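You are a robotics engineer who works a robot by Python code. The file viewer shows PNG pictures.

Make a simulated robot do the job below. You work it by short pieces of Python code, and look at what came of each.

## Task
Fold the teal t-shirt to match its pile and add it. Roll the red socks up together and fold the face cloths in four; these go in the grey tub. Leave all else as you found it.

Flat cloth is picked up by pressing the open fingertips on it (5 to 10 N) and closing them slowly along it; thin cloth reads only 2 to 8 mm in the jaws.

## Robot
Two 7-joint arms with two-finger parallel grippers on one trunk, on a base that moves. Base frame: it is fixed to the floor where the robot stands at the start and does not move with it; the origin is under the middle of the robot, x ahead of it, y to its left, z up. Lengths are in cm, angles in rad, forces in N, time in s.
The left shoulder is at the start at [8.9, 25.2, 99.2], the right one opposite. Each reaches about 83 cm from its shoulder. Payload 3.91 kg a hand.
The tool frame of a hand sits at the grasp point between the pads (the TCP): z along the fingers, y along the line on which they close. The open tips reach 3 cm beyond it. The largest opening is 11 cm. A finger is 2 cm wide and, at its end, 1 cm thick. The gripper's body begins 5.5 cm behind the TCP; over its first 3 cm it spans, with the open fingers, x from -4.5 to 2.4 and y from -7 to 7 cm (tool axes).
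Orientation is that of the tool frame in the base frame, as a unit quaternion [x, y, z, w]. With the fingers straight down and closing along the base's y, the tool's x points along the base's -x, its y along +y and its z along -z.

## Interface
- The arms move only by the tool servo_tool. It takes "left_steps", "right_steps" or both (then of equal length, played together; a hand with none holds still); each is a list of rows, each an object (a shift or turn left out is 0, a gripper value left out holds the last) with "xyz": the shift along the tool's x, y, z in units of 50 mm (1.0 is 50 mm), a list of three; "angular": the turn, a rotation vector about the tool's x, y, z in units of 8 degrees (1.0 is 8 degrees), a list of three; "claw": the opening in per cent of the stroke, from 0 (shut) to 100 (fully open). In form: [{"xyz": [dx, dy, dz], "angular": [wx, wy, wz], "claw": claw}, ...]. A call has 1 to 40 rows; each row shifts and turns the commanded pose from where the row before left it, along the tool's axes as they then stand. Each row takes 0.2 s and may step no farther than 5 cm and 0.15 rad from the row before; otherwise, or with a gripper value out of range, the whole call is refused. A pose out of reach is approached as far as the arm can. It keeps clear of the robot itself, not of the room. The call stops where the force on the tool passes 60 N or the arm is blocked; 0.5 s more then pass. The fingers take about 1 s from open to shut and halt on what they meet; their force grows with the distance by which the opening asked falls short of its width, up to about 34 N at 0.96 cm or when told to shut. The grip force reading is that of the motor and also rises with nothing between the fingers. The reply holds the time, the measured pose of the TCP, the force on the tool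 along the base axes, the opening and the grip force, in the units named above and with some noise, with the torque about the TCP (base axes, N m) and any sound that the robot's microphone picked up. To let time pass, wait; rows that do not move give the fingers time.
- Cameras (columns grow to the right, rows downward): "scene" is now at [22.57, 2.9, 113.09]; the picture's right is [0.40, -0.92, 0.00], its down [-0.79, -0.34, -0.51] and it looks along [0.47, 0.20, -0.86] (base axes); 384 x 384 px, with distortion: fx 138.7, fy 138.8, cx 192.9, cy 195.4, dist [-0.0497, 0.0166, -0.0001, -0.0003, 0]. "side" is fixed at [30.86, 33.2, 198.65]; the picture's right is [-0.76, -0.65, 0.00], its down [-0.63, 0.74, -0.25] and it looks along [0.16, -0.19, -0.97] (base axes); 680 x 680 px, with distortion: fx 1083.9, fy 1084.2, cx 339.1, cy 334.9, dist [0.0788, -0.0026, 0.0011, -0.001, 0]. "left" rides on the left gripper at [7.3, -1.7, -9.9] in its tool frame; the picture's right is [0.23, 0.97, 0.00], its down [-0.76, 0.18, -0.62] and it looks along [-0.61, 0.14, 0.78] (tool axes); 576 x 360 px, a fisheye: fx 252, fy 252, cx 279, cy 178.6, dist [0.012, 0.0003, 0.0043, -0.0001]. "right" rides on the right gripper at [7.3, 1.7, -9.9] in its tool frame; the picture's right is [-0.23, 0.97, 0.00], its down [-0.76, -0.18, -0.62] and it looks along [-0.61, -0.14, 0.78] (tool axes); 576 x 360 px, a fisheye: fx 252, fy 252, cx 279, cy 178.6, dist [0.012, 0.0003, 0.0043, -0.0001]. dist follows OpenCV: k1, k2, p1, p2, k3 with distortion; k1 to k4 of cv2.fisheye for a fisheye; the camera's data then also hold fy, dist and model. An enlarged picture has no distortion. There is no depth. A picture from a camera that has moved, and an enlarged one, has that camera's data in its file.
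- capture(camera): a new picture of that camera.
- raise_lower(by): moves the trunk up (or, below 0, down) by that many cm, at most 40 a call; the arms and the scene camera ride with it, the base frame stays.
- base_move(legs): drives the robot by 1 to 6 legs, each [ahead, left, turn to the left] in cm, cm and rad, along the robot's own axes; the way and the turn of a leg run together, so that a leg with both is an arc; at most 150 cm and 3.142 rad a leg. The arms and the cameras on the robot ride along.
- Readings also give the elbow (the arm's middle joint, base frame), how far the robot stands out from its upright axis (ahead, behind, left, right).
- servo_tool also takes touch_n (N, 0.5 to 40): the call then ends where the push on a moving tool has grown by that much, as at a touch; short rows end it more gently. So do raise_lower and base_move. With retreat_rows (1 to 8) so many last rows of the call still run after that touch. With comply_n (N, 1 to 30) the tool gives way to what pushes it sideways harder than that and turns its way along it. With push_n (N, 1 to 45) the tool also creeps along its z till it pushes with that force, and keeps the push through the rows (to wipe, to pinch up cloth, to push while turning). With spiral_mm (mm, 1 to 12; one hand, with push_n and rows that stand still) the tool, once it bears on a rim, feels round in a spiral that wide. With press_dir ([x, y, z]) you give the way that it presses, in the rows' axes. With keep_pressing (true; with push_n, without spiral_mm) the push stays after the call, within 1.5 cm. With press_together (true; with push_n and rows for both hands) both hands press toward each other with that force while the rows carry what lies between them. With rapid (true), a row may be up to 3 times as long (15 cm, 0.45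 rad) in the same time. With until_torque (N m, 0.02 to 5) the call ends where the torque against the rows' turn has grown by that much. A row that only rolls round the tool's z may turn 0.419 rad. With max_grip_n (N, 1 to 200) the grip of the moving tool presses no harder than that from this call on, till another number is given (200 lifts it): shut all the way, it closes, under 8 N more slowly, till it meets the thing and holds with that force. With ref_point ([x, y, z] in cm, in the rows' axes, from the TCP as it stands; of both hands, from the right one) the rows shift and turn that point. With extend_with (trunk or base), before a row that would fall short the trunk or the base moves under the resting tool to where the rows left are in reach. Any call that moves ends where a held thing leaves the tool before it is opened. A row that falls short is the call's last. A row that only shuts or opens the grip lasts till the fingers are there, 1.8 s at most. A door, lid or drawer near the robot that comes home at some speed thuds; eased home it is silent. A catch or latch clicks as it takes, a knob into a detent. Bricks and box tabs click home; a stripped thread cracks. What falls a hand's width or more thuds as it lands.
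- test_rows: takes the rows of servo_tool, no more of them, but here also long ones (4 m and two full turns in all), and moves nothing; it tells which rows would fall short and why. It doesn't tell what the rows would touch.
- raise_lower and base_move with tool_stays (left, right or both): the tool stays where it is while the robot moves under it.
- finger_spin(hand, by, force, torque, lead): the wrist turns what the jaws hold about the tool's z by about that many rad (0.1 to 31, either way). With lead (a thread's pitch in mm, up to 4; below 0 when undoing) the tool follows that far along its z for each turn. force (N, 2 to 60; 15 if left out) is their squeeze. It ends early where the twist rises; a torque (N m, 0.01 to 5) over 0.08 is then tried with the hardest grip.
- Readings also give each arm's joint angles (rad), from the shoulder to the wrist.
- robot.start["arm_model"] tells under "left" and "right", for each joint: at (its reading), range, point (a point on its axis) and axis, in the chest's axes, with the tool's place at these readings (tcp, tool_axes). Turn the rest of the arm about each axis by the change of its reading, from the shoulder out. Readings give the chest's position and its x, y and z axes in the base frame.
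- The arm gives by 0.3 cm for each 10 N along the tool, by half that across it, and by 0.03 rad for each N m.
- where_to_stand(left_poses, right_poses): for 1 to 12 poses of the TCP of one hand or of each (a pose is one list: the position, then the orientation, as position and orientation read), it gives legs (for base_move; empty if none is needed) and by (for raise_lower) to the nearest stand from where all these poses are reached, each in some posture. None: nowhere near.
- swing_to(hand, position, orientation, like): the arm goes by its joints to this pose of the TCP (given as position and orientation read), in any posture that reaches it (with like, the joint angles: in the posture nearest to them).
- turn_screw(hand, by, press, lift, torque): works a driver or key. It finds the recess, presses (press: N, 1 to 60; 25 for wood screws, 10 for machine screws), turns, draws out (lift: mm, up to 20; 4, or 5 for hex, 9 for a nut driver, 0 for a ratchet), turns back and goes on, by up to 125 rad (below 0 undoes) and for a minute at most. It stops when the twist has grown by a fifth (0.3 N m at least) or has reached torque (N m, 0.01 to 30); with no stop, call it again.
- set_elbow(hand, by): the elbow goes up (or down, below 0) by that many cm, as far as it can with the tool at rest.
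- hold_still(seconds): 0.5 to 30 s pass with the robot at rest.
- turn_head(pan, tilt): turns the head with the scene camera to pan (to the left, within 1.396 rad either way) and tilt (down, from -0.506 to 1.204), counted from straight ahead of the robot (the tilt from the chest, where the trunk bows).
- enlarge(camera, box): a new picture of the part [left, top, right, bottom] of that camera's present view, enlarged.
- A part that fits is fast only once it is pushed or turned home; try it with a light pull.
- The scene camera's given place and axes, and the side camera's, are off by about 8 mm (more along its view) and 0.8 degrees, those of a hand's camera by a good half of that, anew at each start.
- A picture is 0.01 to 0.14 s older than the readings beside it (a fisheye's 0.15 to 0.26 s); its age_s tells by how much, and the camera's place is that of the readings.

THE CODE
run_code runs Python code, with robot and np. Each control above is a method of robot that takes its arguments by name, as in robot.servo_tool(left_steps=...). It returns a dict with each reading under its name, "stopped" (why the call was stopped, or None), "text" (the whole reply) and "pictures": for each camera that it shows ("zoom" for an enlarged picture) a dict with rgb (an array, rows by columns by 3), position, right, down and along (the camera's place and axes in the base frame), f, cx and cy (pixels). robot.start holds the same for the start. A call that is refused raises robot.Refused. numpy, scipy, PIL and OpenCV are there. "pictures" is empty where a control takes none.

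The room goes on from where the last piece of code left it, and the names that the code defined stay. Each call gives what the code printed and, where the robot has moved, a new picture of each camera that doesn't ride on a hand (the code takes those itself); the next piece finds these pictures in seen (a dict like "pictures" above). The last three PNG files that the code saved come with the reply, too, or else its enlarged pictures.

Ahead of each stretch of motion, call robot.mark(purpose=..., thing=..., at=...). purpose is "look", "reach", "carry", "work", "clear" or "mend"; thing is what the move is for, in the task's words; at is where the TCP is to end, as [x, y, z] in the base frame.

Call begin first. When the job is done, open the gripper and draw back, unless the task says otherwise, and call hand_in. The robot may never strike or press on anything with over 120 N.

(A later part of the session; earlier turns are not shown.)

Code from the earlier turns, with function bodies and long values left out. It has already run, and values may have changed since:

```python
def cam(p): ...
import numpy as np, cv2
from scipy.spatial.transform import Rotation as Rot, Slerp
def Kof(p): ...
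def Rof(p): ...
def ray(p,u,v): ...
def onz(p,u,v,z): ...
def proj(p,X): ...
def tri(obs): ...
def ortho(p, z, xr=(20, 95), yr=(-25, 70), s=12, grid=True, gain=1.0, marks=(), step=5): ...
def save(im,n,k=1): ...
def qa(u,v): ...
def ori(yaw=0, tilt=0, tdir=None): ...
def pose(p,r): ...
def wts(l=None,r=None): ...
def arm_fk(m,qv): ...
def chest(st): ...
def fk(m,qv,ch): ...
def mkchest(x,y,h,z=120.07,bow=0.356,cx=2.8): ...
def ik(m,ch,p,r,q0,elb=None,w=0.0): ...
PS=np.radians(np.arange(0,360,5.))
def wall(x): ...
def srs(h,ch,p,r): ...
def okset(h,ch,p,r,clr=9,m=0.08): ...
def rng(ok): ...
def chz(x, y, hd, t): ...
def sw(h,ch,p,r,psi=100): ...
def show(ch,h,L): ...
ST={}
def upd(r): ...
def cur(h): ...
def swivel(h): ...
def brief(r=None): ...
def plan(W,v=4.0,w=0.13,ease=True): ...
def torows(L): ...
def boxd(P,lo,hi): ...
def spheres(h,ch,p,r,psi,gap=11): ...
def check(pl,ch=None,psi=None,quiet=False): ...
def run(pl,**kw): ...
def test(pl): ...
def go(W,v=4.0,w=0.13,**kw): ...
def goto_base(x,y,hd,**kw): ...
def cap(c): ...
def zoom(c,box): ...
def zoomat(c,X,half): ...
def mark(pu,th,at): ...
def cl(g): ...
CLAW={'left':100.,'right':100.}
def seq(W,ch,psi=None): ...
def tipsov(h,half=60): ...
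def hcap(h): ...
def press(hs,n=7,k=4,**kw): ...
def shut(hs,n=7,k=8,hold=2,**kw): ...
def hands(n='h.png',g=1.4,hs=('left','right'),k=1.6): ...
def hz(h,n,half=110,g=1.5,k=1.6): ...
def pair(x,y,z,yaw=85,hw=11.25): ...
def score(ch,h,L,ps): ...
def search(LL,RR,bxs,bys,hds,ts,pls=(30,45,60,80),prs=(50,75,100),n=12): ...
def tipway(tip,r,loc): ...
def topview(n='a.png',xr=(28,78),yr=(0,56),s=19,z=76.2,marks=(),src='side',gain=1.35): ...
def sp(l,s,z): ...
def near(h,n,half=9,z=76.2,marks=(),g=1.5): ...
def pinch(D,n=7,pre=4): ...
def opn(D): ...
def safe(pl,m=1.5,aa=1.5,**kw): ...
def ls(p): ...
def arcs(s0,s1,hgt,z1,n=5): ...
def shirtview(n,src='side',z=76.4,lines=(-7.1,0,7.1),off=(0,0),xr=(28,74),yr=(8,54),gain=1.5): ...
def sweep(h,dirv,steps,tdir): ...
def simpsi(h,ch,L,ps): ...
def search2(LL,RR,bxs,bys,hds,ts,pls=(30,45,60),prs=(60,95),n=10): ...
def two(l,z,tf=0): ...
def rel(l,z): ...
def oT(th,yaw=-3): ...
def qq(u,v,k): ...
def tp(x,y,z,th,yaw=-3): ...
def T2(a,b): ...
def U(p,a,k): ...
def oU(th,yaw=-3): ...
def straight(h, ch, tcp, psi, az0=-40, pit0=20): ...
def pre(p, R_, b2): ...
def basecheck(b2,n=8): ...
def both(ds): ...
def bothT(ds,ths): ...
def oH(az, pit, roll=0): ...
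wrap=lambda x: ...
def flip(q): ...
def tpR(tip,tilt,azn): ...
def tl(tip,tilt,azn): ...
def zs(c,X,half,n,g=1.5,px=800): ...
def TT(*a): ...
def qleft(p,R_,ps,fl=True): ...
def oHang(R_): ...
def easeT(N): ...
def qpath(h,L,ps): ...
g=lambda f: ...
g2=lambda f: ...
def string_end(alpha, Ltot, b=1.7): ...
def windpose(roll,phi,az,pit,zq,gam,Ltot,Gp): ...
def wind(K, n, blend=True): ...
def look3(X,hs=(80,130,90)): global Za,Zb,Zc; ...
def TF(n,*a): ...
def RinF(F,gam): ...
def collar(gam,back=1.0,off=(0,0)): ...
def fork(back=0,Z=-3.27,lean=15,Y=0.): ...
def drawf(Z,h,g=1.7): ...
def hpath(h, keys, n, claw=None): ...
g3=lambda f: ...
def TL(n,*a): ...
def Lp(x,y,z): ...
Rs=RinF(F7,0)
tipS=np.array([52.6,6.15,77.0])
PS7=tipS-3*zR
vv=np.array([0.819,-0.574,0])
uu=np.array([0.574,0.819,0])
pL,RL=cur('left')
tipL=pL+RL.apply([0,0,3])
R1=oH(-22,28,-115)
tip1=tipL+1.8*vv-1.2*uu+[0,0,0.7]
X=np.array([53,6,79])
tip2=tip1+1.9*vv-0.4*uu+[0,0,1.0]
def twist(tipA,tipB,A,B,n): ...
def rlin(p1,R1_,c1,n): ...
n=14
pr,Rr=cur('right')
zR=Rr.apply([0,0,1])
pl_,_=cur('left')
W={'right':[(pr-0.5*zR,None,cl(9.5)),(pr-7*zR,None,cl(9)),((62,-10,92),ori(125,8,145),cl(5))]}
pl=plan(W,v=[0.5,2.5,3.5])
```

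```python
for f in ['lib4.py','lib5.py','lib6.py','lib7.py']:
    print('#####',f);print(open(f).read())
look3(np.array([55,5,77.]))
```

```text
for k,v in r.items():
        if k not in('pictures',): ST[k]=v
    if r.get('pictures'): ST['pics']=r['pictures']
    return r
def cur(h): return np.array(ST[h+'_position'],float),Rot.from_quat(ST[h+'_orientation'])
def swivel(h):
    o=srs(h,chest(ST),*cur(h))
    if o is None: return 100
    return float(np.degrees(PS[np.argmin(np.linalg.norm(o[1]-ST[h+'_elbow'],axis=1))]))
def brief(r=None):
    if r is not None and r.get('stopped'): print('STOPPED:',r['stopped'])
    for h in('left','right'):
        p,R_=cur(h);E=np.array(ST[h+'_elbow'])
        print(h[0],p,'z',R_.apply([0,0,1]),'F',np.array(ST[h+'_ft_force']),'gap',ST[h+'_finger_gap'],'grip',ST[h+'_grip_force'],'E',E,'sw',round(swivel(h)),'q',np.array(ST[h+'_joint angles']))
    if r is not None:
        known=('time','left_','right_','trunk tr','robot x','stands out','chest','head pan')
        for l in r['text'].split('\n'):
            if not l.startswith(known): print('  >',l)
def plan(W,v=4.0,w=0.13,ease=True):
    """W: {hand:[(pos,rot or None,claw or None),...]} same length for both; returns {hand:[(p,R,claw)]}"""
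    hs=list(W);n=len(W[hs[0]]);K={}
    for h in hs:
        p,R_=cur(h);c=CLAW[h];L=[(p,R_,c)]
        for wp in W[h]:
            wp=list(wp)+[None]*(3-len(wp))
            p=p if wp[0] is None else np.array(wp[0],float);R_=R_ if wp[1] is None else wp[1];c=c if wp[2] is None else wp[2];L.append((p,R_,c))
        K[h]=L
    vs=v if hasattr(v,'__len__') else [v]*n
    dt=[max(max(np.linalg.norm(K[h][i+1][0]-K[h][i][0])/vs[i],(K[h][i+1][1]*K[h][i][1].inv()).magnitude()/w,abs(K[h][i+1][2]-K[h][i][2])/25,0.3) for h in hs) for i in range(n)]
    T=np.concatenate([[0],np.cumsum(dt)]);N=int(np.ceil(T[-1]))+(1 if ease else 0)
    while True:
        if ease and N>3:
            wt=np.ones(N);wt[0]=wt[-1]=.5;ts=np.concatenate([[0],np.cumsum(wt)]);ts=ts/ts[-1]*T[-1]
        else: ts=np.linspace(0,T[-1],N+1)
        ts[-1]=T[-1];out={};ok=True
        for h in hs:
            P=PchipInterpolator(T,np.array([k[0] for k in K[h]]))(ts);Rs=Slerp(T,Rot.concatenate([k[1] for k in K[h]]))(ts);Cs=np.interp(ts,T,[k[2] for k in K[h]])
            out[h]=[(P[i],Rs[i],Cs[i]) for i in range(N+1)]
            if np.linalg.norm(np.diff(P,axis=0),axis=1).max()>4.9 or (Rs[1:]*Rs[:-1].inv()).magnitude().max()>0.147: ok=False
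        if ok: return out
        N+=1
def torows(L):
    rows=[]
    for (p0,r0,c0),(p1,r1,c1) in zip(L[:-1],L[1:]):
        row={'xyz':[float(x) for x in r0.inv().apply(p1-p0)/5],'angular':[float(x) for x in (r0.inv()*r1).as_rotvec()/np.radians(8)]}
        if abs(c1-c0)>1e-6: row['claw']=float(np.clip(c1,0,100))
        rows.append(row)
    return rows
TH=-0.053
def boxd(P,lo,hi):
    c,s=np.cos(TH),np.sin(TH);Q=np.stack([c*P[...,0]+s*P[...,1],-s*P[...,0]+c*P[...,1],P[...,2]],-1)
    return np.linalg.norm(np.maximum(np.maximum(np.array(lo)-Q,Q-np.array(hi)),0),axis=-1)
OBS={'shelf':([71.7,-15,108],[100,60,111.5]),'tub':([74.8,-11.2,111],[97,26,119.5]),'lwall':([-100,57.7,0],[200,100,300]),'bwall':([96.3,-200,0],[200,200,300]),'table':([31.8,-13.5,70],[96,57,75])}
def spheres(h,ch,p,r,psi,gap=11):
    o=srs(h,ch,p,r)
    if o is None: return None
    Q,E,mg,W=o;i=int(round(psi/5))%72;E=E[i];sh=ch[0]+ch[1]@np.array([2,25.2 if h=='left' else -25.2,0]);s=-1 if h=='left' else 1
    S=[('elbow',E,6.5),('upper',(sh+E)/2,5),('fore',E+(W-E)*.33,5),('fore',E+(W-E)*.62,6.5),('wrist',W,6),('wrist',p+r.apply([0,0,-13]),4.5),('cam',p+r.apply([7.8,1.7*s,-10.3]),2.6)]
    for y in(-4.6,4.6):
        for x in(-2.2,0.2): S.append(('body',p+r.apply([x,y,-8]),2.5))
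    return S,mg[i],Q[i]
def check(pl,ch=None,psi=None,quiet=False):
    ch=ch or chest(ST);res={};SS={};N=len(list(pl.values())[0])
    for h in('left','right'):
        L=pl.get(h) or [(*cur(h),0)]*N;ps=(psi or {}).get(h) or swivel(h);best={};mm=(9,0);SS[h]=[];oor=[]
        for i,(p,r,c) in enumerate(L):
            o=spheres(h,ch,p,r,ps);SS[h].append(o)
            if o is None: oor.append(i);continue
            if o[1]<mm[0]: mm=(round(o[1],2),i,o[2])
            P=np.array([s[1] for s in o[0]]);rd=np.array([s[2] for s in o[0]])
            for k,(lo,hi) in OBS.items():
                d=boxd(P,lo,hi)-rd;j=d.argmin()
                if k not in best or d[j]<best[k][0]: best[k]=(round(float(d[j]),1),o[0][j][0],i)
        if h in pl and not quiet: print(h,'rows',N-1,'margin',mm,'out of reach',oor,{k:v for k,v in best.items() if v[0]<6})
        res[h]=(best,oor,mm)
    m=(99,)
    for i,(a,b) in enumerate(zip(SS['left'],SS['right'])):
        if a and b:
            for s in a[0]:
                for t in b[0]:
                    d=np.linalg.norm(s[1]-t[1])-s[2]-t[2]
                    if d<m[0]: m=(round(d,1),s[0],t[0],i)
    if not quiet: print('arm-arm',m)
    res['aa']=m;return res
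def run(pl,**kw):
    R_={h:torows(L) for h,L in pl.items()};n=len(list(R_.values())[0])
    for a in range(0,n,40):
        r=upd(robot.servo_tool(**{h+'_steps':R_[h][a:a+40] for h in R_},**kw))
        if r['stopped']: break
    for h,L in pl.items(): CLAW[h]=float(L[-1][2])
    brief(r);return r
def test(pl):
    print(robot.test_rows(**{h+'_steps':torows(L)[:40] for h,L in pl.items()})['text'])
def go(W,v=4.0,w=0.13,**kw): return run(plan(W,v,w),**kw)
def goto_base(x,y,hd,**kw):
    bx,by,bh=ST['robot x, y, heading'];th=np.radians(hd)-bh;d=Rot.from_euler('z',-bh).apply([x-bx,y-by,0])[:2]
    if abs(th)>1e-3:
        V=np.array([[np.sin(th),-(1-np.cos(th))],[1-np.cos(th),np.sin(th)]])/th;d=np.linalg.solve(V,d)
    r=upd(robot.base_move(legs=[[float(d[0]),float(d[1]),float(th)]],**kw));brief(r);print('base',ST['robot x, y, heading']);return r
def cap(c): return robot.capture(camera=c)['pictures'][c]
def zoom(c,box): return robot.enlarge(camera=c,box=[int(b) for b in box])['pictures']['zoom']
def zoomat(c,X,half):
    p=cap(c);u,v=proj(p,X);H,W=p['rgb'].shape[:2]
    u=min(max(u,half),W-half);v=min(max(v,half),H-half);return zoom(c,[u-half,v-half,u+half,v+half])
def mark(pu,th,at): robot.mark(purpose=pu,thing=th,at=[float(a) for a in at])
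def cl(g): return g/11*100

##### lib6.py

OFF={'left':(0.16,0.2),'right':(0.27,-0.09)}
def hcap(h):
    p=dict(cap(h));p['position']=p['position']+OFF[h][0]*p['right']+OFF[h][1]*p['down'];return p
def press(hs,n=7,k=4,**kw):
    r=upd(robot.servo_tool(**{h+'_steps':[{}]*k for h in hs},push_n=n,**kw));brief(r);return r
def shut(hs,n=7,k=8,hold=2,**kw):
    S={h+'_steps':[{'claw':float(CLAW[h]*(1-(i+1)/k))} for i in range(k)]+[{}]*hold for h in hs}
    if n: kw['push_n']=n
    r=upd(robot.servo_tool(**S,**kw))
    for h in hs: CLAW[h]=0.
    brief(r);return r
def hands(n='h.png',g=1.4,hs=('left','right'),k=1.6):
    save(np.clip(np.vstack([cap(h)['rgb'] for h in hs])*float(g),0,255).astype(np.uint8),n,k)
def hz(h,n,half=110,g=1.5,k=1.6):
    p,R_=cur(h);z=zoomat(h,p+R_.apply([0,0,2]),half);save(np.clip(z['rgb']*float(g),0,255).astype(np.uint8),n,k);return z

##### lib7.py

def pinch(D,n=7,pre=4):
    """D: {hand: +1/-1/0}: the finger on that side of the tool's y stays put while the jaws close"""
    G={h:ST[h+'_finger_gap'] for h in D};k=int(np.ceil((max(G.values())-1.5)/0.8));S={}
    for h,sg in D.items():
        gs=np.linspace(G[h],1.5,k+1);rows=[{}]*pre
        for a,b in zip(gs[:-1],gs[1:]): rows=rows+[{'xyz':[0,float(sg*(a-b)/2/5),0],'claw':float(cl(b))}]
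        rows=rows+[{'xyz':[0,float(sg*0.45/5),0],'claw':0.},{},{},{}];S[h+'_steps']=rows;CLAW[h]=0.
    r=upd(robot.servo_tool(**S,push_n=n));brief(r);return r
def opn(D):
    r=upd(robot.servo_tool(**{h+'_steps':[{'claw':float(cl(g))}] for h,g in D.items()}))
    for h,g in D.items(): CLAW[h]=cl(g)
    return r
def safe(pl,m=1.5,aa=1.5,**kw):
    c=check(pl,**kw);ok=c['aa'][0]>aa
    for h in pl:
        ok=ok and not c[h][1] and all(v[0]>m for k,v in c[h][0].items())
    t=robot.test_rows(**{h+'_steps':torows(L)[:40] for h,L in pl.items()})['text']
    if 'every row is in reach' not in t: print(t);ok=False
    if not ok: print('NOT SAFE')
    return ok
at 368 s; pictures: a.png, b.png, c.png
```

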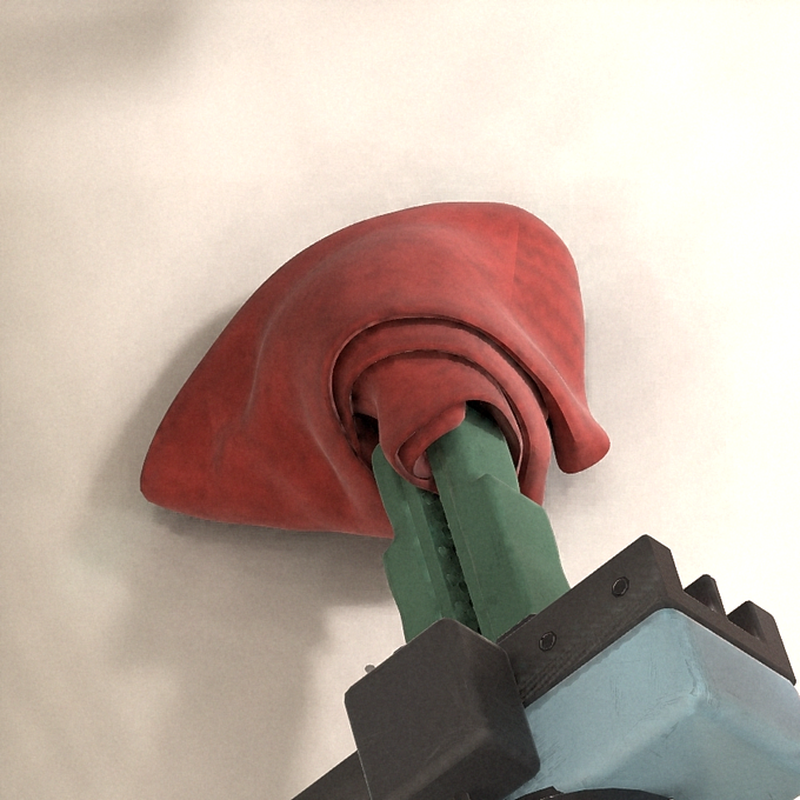

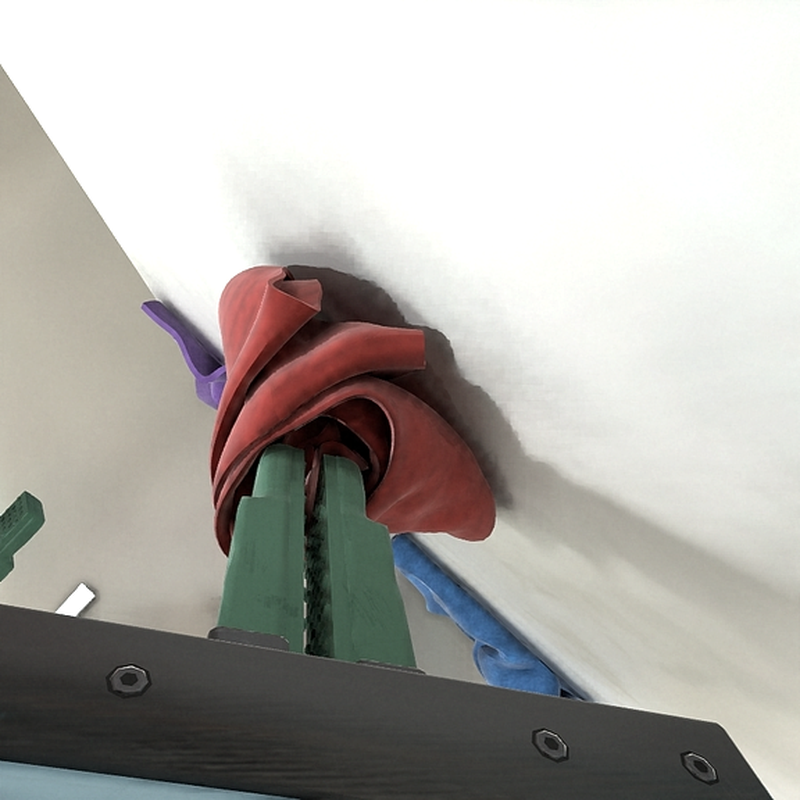

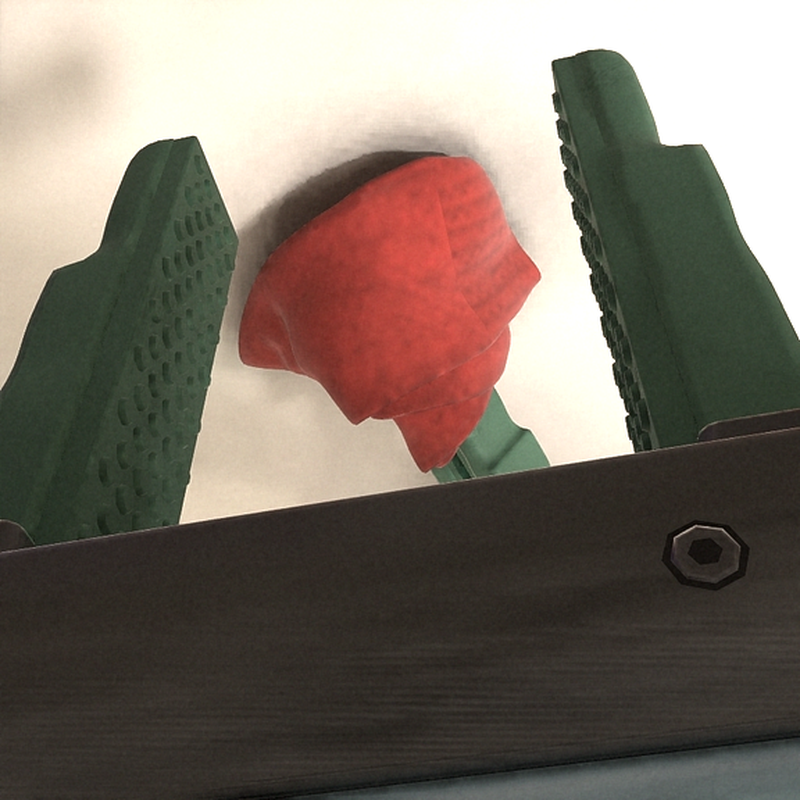

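```python
L=hpath('left',[(0,cur('left')[0],(-35,26,-215)),(0.45,(55,5,92),(-48,18,-155)),(1,(58,4,106),(-60,5,-90))],21)
pl={'left':L}
if safe(pl,m=1.0,aa=1.0):
    mark('mend','red socks',(58,4,106))
    r=run(pl)
    look3(np.array([58,4,90.]),hs=(130,170,170))
```

```text
max step 0.136 1.3
left rows 21 margin (np.float64(0.64), 20, array([ 0.9 ,  0.24, -1.  ,  1.62,  1.37, -0.43, -2.13])) out of reach [] {'table': (2.2, 'cam', 0)}
arm-arm (np.float64(15.6), 'body', 'wrist', 19)
l [ 58.11   4.09 105.9 ] z [ 0.5  -0.86 -0.08] F [ 0.2  0.6 -0.9] gap 0.35 grip 33.9 E [ 30.41  45.1  110.99] sw 75 q [ 1.27  0.36 -1.5   1.61 -0.84  0.02  0.4 ]
r [62.03 -9.96 92.  ] z [-0.12  0.08 -0.99] F [-0.1  0.1  0.2] gap 5.05 grip 0.1 E [ 46.49 -32.11 125.4 ] sw 115 q [ 1.8   0.7  -2.13  1.48  1.84 -1.07 -1.29]
  > left joints allow a turn about the tool's z of: [5.411, -4.712]
  > stops so far: 2
at 375 s; pictures: scene, side, a.png, b.png, c.png
```

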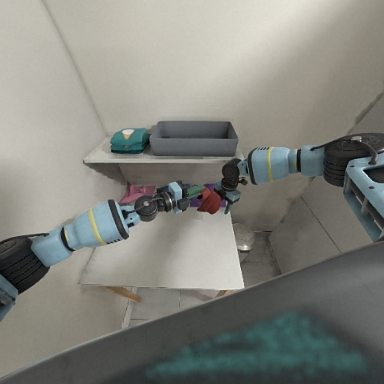

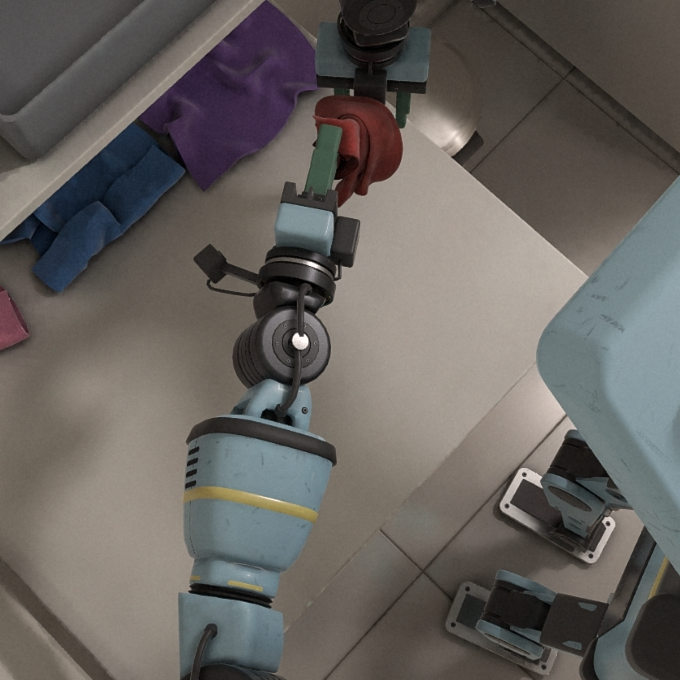

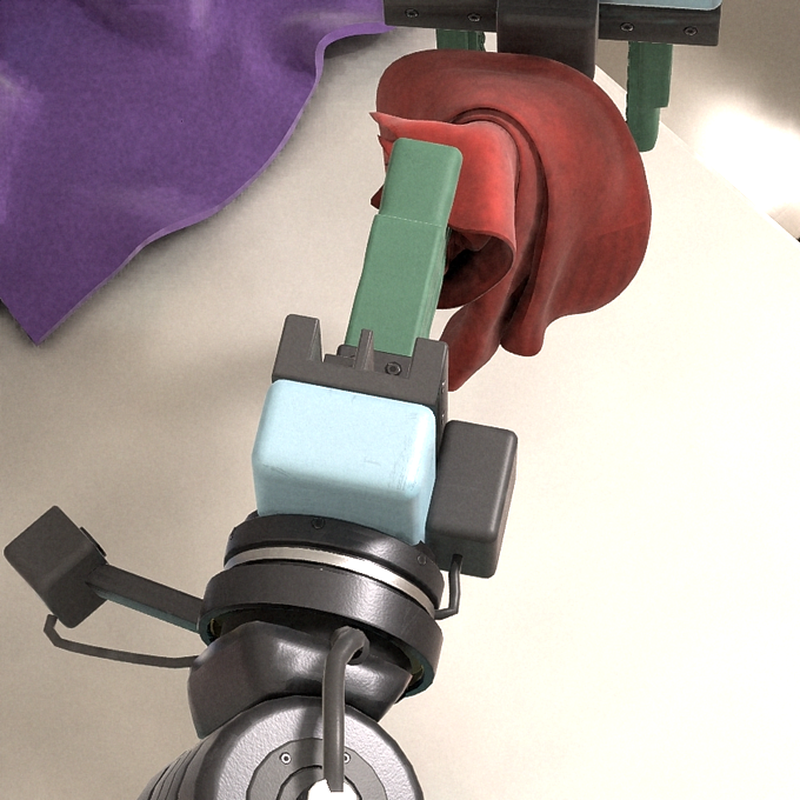

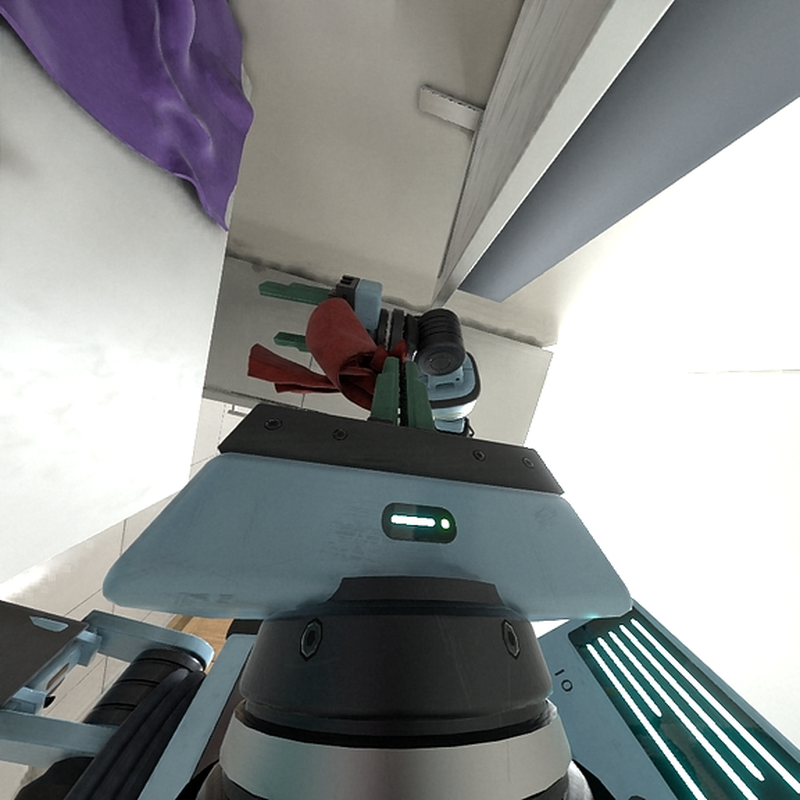

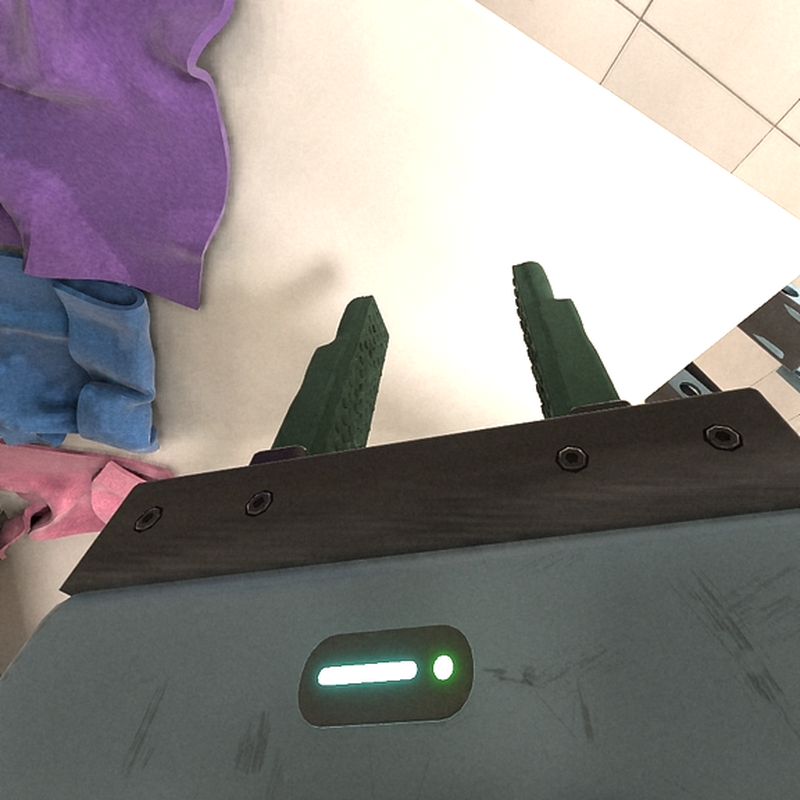

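```python
Za=zs('side',np.array([57,2,101.]),75,'a.png');Zb=zs('left',np.array([57,2,99.]),65,'b.png',g=1.9);Zs=zs('scene',np.array([57,2,99.]),32,'c.png',g=1.5)
print(Zs['position'],Zs['right'],Zs['down'],Zs['along'])
print(Zb['position'],Zb['right'],Zb['down'],Zb['along'])
```

```text
[ 19.89   5.43 142.88] [-0.02 -1.    0.  ] [-0.72  0.02 -0.7 ] [ 0.7  -0.02 -0.72]
[ 59.4   16.44 105.29] [0.24 0.05 0.97] [-0.96  0.14  0.23] [-0.13 -0.99  0.08]
at 375 s; pictures: a.png, b.png, c.png
```

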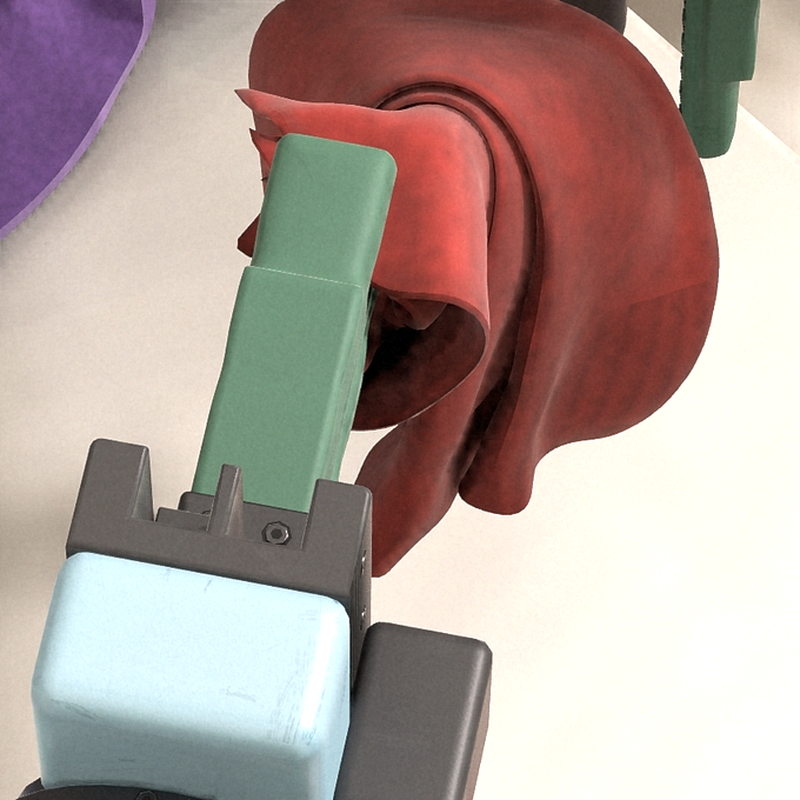

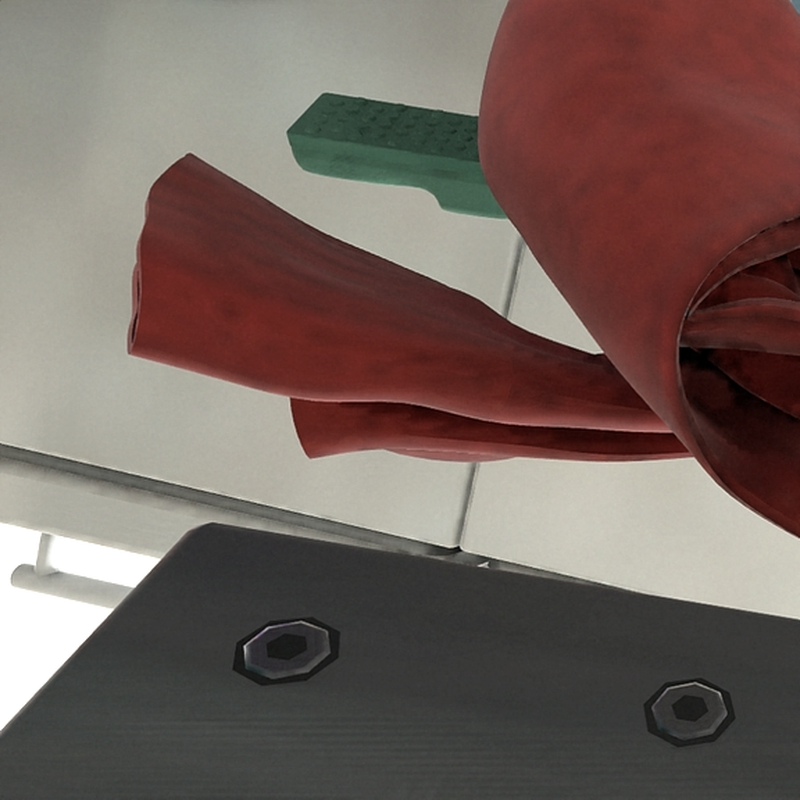

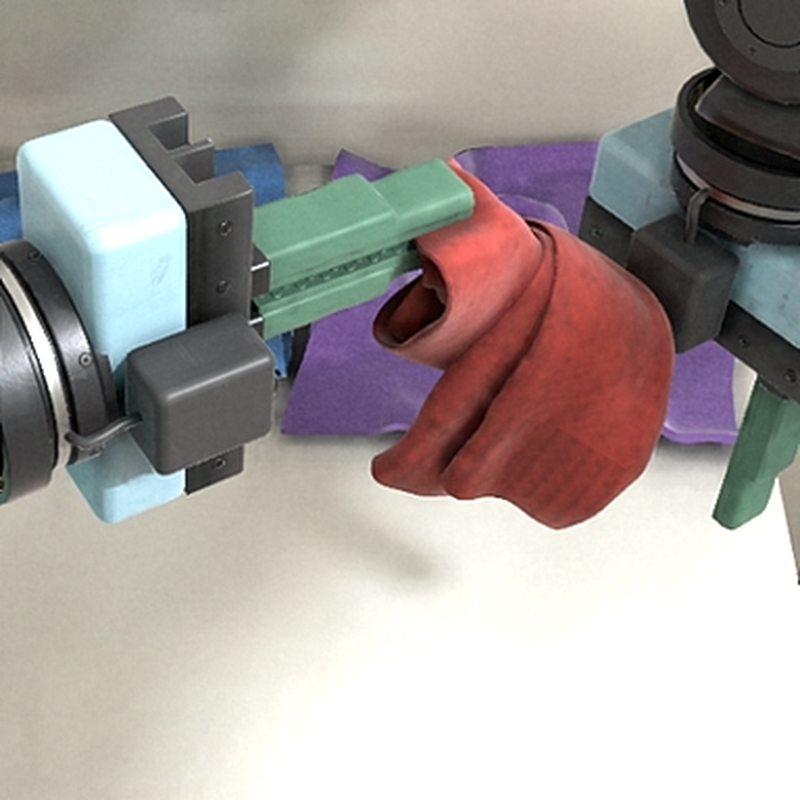

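```python
ch=chest(ST)
print(ch, ST['robot x, y, heading'])
for p,a in [((58,4,106),(-60,5,-90)),((57,4,107),(-55,30,-50)),((56,4,107),(-50,50,-10)),((56,2,108),(-50,60,0)),((56,0,108),(-50,45,0))]:
    o=srs('left',ch,np.array(p,float),oH(*a))
    if o is None: print(p,a,'oor');continue
    Q,E,mg,W=o
    print(p,a,'W',W.round(0),'max Ey',E[:,1].max().round(1),[(int(np.degrees(PS[i])),E[i].round(0).tolist(),round(mg[i],2)) for i in (9,15,21,27)])
L=hpath('left',[(0,cur('left')[0],(-60,5,-90)),(1,(56,2,108),(-50,55,-10))],17)
print(check({'left':L}))
import inspect
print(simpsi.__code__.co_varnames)
```

```text
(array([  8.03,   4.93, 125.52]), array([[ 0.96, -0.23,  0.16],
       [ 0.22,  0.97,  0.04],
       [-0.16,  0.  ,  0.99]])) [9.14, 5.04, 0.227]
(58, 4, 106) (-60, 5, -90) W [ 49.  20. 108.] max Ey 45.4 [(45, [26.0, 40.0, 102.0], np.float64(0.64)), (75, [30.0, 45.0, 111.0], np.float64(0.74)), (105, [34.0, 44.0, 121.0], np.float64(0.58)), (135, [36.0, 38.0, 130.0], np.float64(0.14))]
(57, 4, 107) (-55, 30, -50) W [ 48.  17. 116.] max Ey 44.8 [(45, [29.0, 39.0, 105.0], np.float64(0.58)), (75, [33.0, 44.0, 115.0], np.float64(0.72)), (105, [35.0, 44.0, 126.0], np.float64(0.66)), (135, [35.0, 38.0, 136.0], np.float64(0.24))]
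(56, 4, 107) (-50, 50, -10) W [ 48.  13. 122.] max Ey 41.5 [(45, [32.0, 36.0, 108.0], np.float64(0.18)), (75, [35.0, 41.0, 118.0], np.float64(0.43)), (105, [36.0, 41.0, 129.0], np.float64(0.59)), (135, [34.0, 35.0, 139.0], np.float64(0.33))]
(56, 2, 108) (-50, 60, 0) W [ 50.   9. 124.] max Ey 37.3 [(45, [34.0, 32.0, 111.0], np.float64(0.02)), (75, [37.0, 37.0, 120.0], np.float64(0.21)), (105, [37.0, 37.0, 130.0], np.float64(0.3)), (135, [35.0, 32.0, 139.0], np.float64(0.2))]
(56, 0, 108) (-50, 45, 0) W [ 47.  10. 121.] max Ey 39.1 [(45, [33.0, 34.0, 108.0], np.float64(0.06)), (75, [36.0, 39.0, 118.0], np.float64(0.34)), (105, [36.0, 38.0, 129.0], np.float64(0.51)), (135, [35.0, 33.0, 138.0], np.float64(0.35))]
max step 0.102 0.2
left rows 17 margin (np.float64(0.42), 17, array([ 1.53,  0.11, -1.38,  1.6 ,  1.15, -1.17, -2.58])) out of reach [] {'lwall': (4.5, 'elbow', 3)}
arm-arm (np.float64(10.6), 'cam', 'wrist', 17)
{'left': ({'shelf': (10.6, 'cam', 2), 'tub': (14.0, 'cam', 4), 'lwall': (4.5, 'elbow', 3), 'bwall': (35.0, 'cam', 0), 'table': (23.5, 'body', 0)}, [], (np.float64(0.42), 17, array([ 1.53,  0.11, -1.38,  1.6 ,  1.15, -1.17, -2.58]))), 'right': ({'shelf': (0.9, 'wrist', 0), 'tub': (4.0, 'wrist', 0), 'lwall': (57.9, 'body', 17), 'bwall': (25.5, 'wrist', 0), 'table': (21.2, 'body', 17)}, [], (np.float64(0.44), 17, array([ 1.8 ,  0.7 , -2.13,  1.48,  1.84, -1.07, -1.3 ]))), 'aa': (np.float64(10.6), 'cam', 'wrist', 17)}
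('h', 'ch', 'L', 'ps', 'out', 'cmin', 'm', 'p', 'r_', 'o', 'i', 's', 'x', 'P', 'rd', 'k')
at 375 s; pictures: none, as the robot has not moved
```

```python
L=hpath('left',[(0,cur('left')[0],(-60,5,-90)),(1,(55,4,109),(-52,52,0))],14)
pl={'left':L}
if safe(pl,m=1.0,aa=1.0):
    mark('mend','red socks',(55,4,109))
    r=run(pl)
    Za=zs('side',np.array([55,2,99.]),110,'a.png');Zb=zs('left',np.array([55,2,96.]),110,'b.png',g=1.9);Zs=zs('scene',np.array([55,2,97.]),45,'c.png',g=1.5)
```

```text
max step 0.135 0.3
left rows 14 margin (np.float64(0.22), 14, array([ 1.52,  0.2 , -1.36,  1.71,  1.16, -1.13, -2.78])) out of reach [] {'lwall': (4.1, 'elbow', 3)}
arm-arm (np.float64(13.0), 'cam', 'wrist', 14)
l [ 55.04   4.06 109.17] z [ 0.38 -0.48 -0.79] F [ 0.   0.1 -0.5] gap 0.35 grip 34.2 E [ 31.9   30.6  144.01] sw 150 q [ 2.41 -0.11 -2.4   1.71 -0.77  0.14  0.04]
r [62.04 -9.92 92.  ] z [-0.12  0.08 -0.99] F [-0.3  0.4  0.4] gap 5.05 grip 0.1 E [ 46.49 -32.11 125.4 ] sw 115 q [ 1.8   0.7  -2.13  1.48  1.84 -1.07 -1.29]
  > left joints allow a turn about the tool's z of: [3.491, -1.745]
  > stops so far: 2
at 381 s; pictures: scene, side, a.png, b.png, c.png
```

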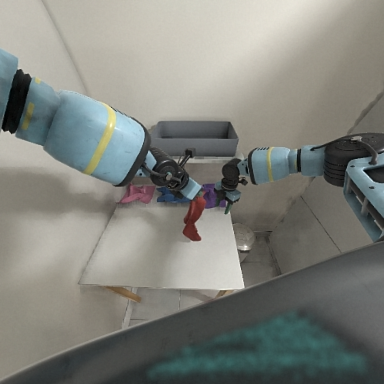

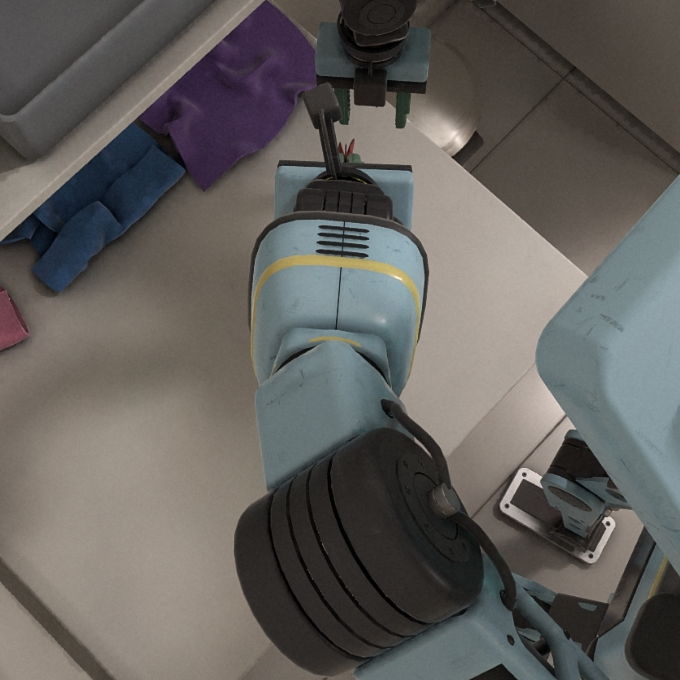

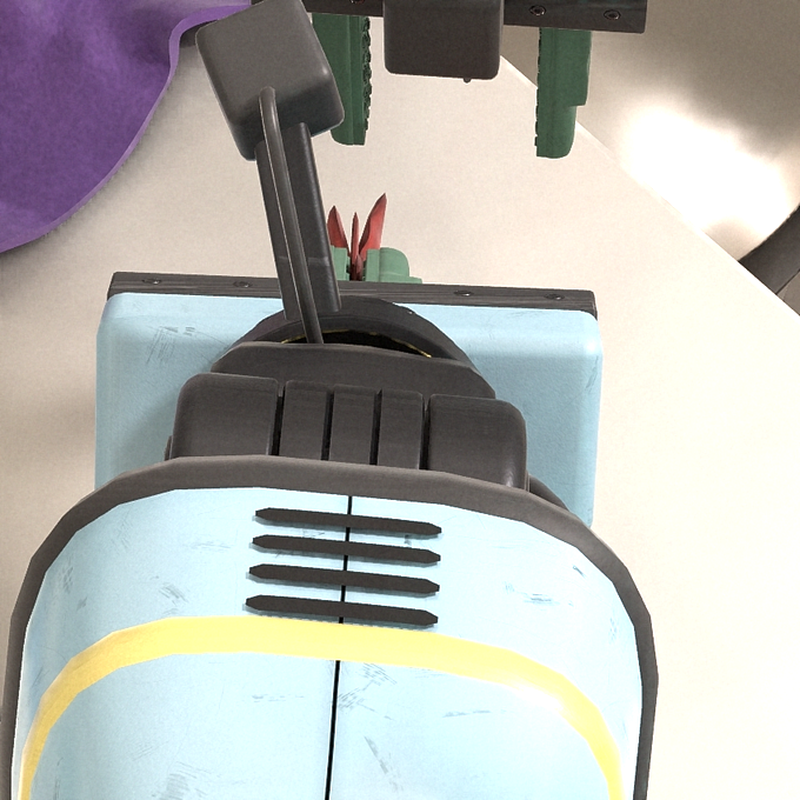

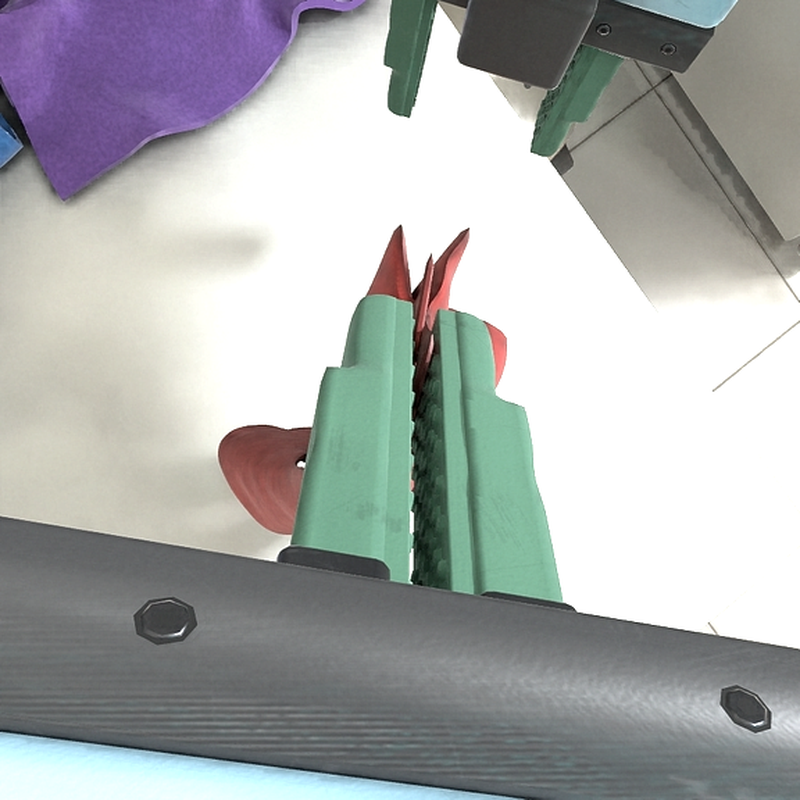

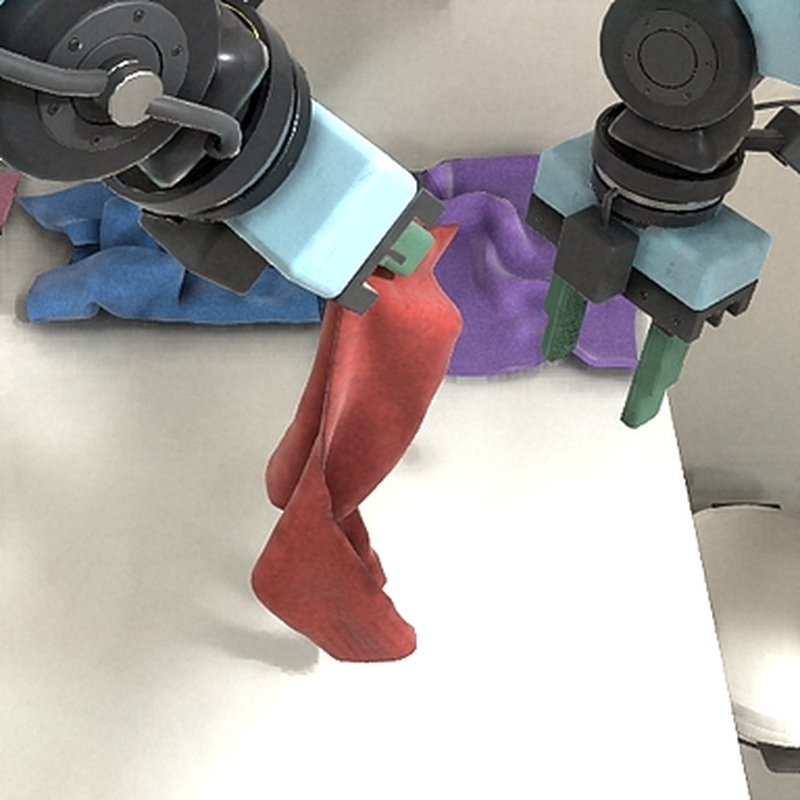

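```python
Zs=zs('scene',np.array([55,4,95.]),28,'c.png',g=1.35,px=900)
Zs2=zs('scene',np.array([54,5,86.]),16,'b.png',g=1.35,px=900)
hands('a.png',g=1.4)
print(Zs['rgb'].shape,Zs2['rgb'].shape)
```

```text
(384, 384, 3) (384, 384, 3)
at 386 s; pictures: c.png, b.png, a.png
```

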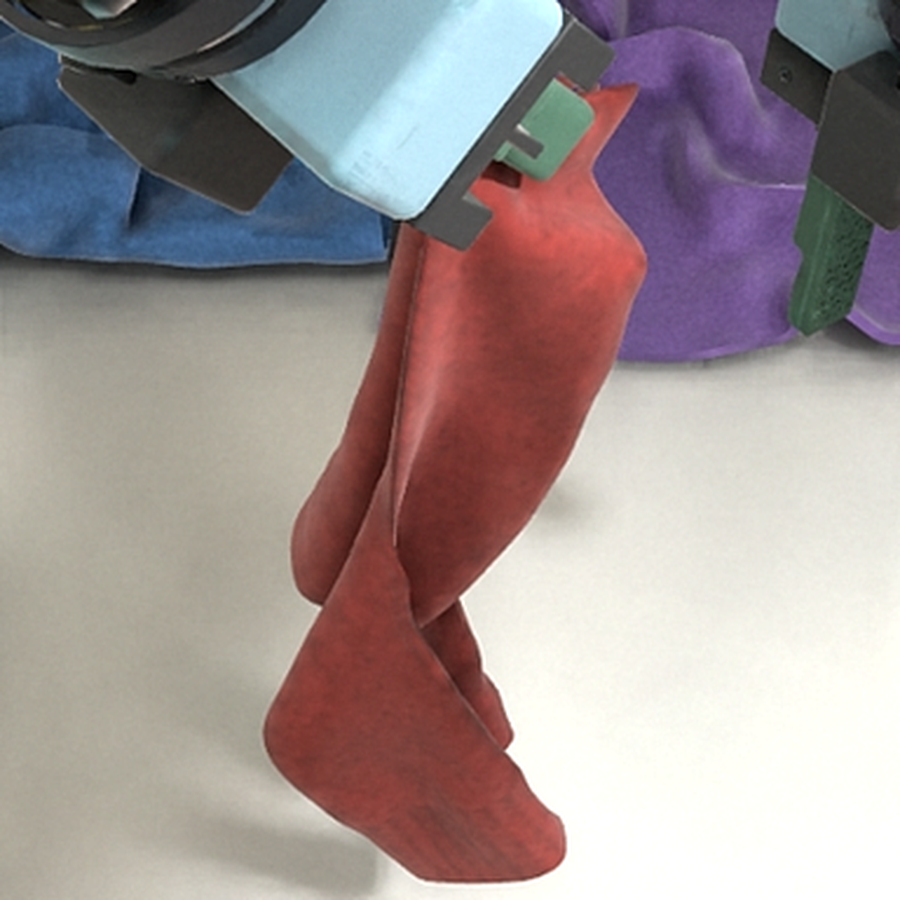

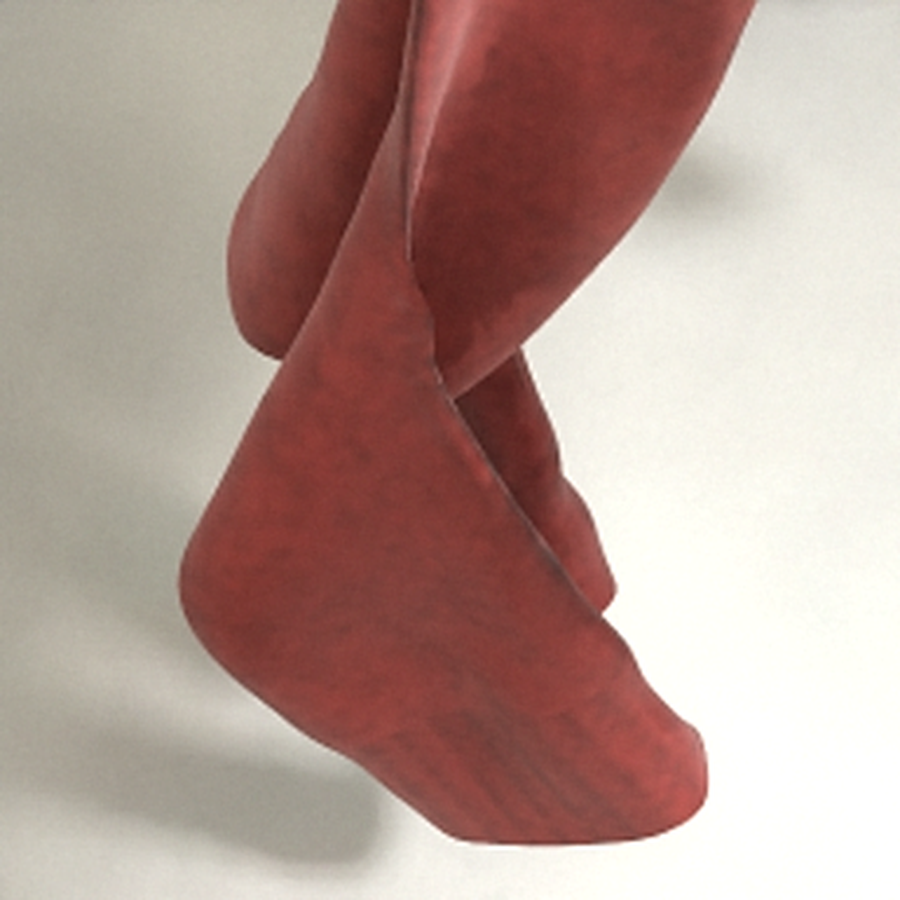

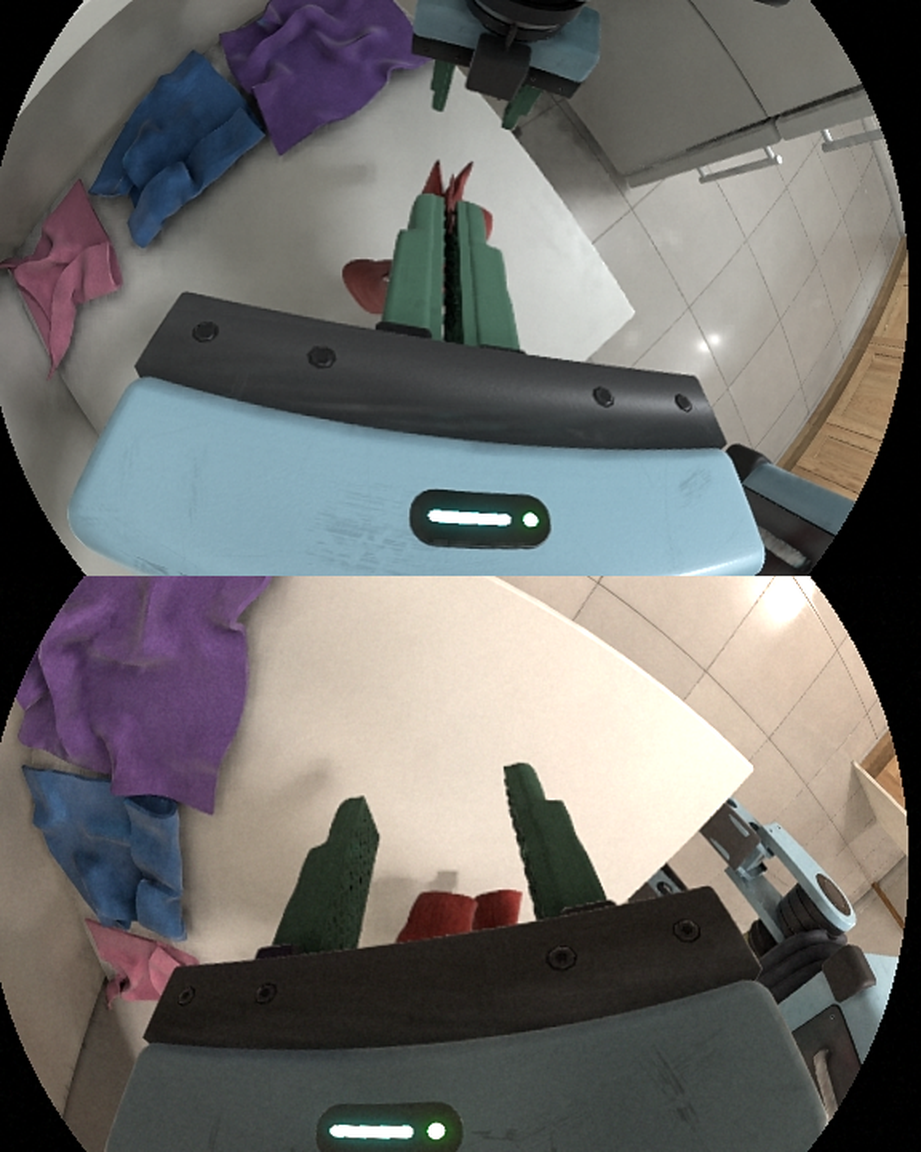

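```python
def facing(G,F,rho,phi,zq,c,tilt=0):
    # right hand facing the left one; camera direction c (deg, 0 up, 90 near); 
    a=np.radians(phi);cc=np.radians(c)
    p=np.array(G,float)+F.apply([rho*np.cos(a),rho*np.sin(a),zq])
    zR=np.array([0,0,-1.]);xR=np.array([np.cos(cc),np.sin(cc),0])
    R_=F*Rot.from_euler('y',tilt,degrees=True)*Rot.from_matrix(np.stack([xR,np.cross(zR,xR),zR],1))
    return p,R_
ch=chest(ST);F=oH(-68,0);G=np.array([48,5,95.])
print(facing(G,F,10,180,3,0,15)[1].apply([0,0,1]))
for c in range(-180,361,45):
    p,R_=facing(G,F,6,180,3,c,15);o=srs('right',ch,p,R_)
    print(c,[(int(np.degrees(PS[i])),o[0][i][4:].round(1).tolist(),round(float(o[2][i]),2)) for i in (12,18,22)])
```

```text
[-0.36  0.9  -0.26]
-180 [(59, [2.1, -1.2, -1.6], 0.74), (90, [2.7, -0.9, -1.9], 0.2), (110, [3.1, -0.8, -2.2], -0.24)]
-135 [(59, [2.1, -1.2, -2.4], 0.58), (90, [2.7, -0.9, -2.7], 0.2), (110, [3.1, -0.8, -3.0], -0.24)]
-90 [(59, [2.1, -1.2, 3.1], -0.08), (90, [2.7, -0.9, 2.8], 0.2), (110, [3.1, -0.8, 2.5], -0.24)]
-45 [(59, [2.1, -1.2, 2.3], 0.71), (90, [2.7, -0.9, 2.0], 0.2), (110, [3.1, -0.8, 1.7], -0.24)]
0 [(59, [2.1, -1.2, 1.5], 0.74), (90, [2.7, -0.9, 1.2], 0.2), (110, [3.1, -0.8, 0.9], -0.24)]
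45 [(59, [2.1, -1.2, 0.7], 0.74), (90, [2.7, -0.9, 0.4], 0.2), (110, [3.1, -0.8, 0.1], -0.24)]
90 [(59, [2.1, -1.2, -0.1], 0.74), (90, [2.7, -0.9, -0.4], 0.2), (110, [3.1, -0.8, -0.7], -0.24)]
135 [(59, [2.1, -1.2, -0.8], 0.74), (90, [2.7, -0.9, -1.2], 0.2), (110, [3.1, -0.8, -1.5], -0.24)]
180 [(59, [2.1, -1.2, -1.6], 0.74), (90, [2.7, -0.9, -1.9], 0.2), (110, [3.1, -0.8, -2.2], -0.24)]
225 [(59, [2.1, -1.2, -2.4], 0.58), (90, [2.7, -0.9, -2.7], 0.2), (110, [3.1, -0.8, -3.0], -0.24)]
270 [(59, [2.1, -1.2, 3.1], -0.08), (90, [2.7, -0.9, 2.8], 0.2), (110, [3.1, -0.8, 2.5], -0.24)]
315 [(59, [2.1, -1.2, 2.3], 0.71), (90, [2.7, -0.9, 2.0], 0.2), (110, [3.1, -0.8, 1.7], -0.24)]
360 [(59, [2.1, -1.2, 1.5], 0.74), (90, [2.7, -0.9, 1.2], 0.2), (110, [3.1, -0.8, 0.9], -0.24)]
at 386 s; pictures: none, as the robot has not moved
```

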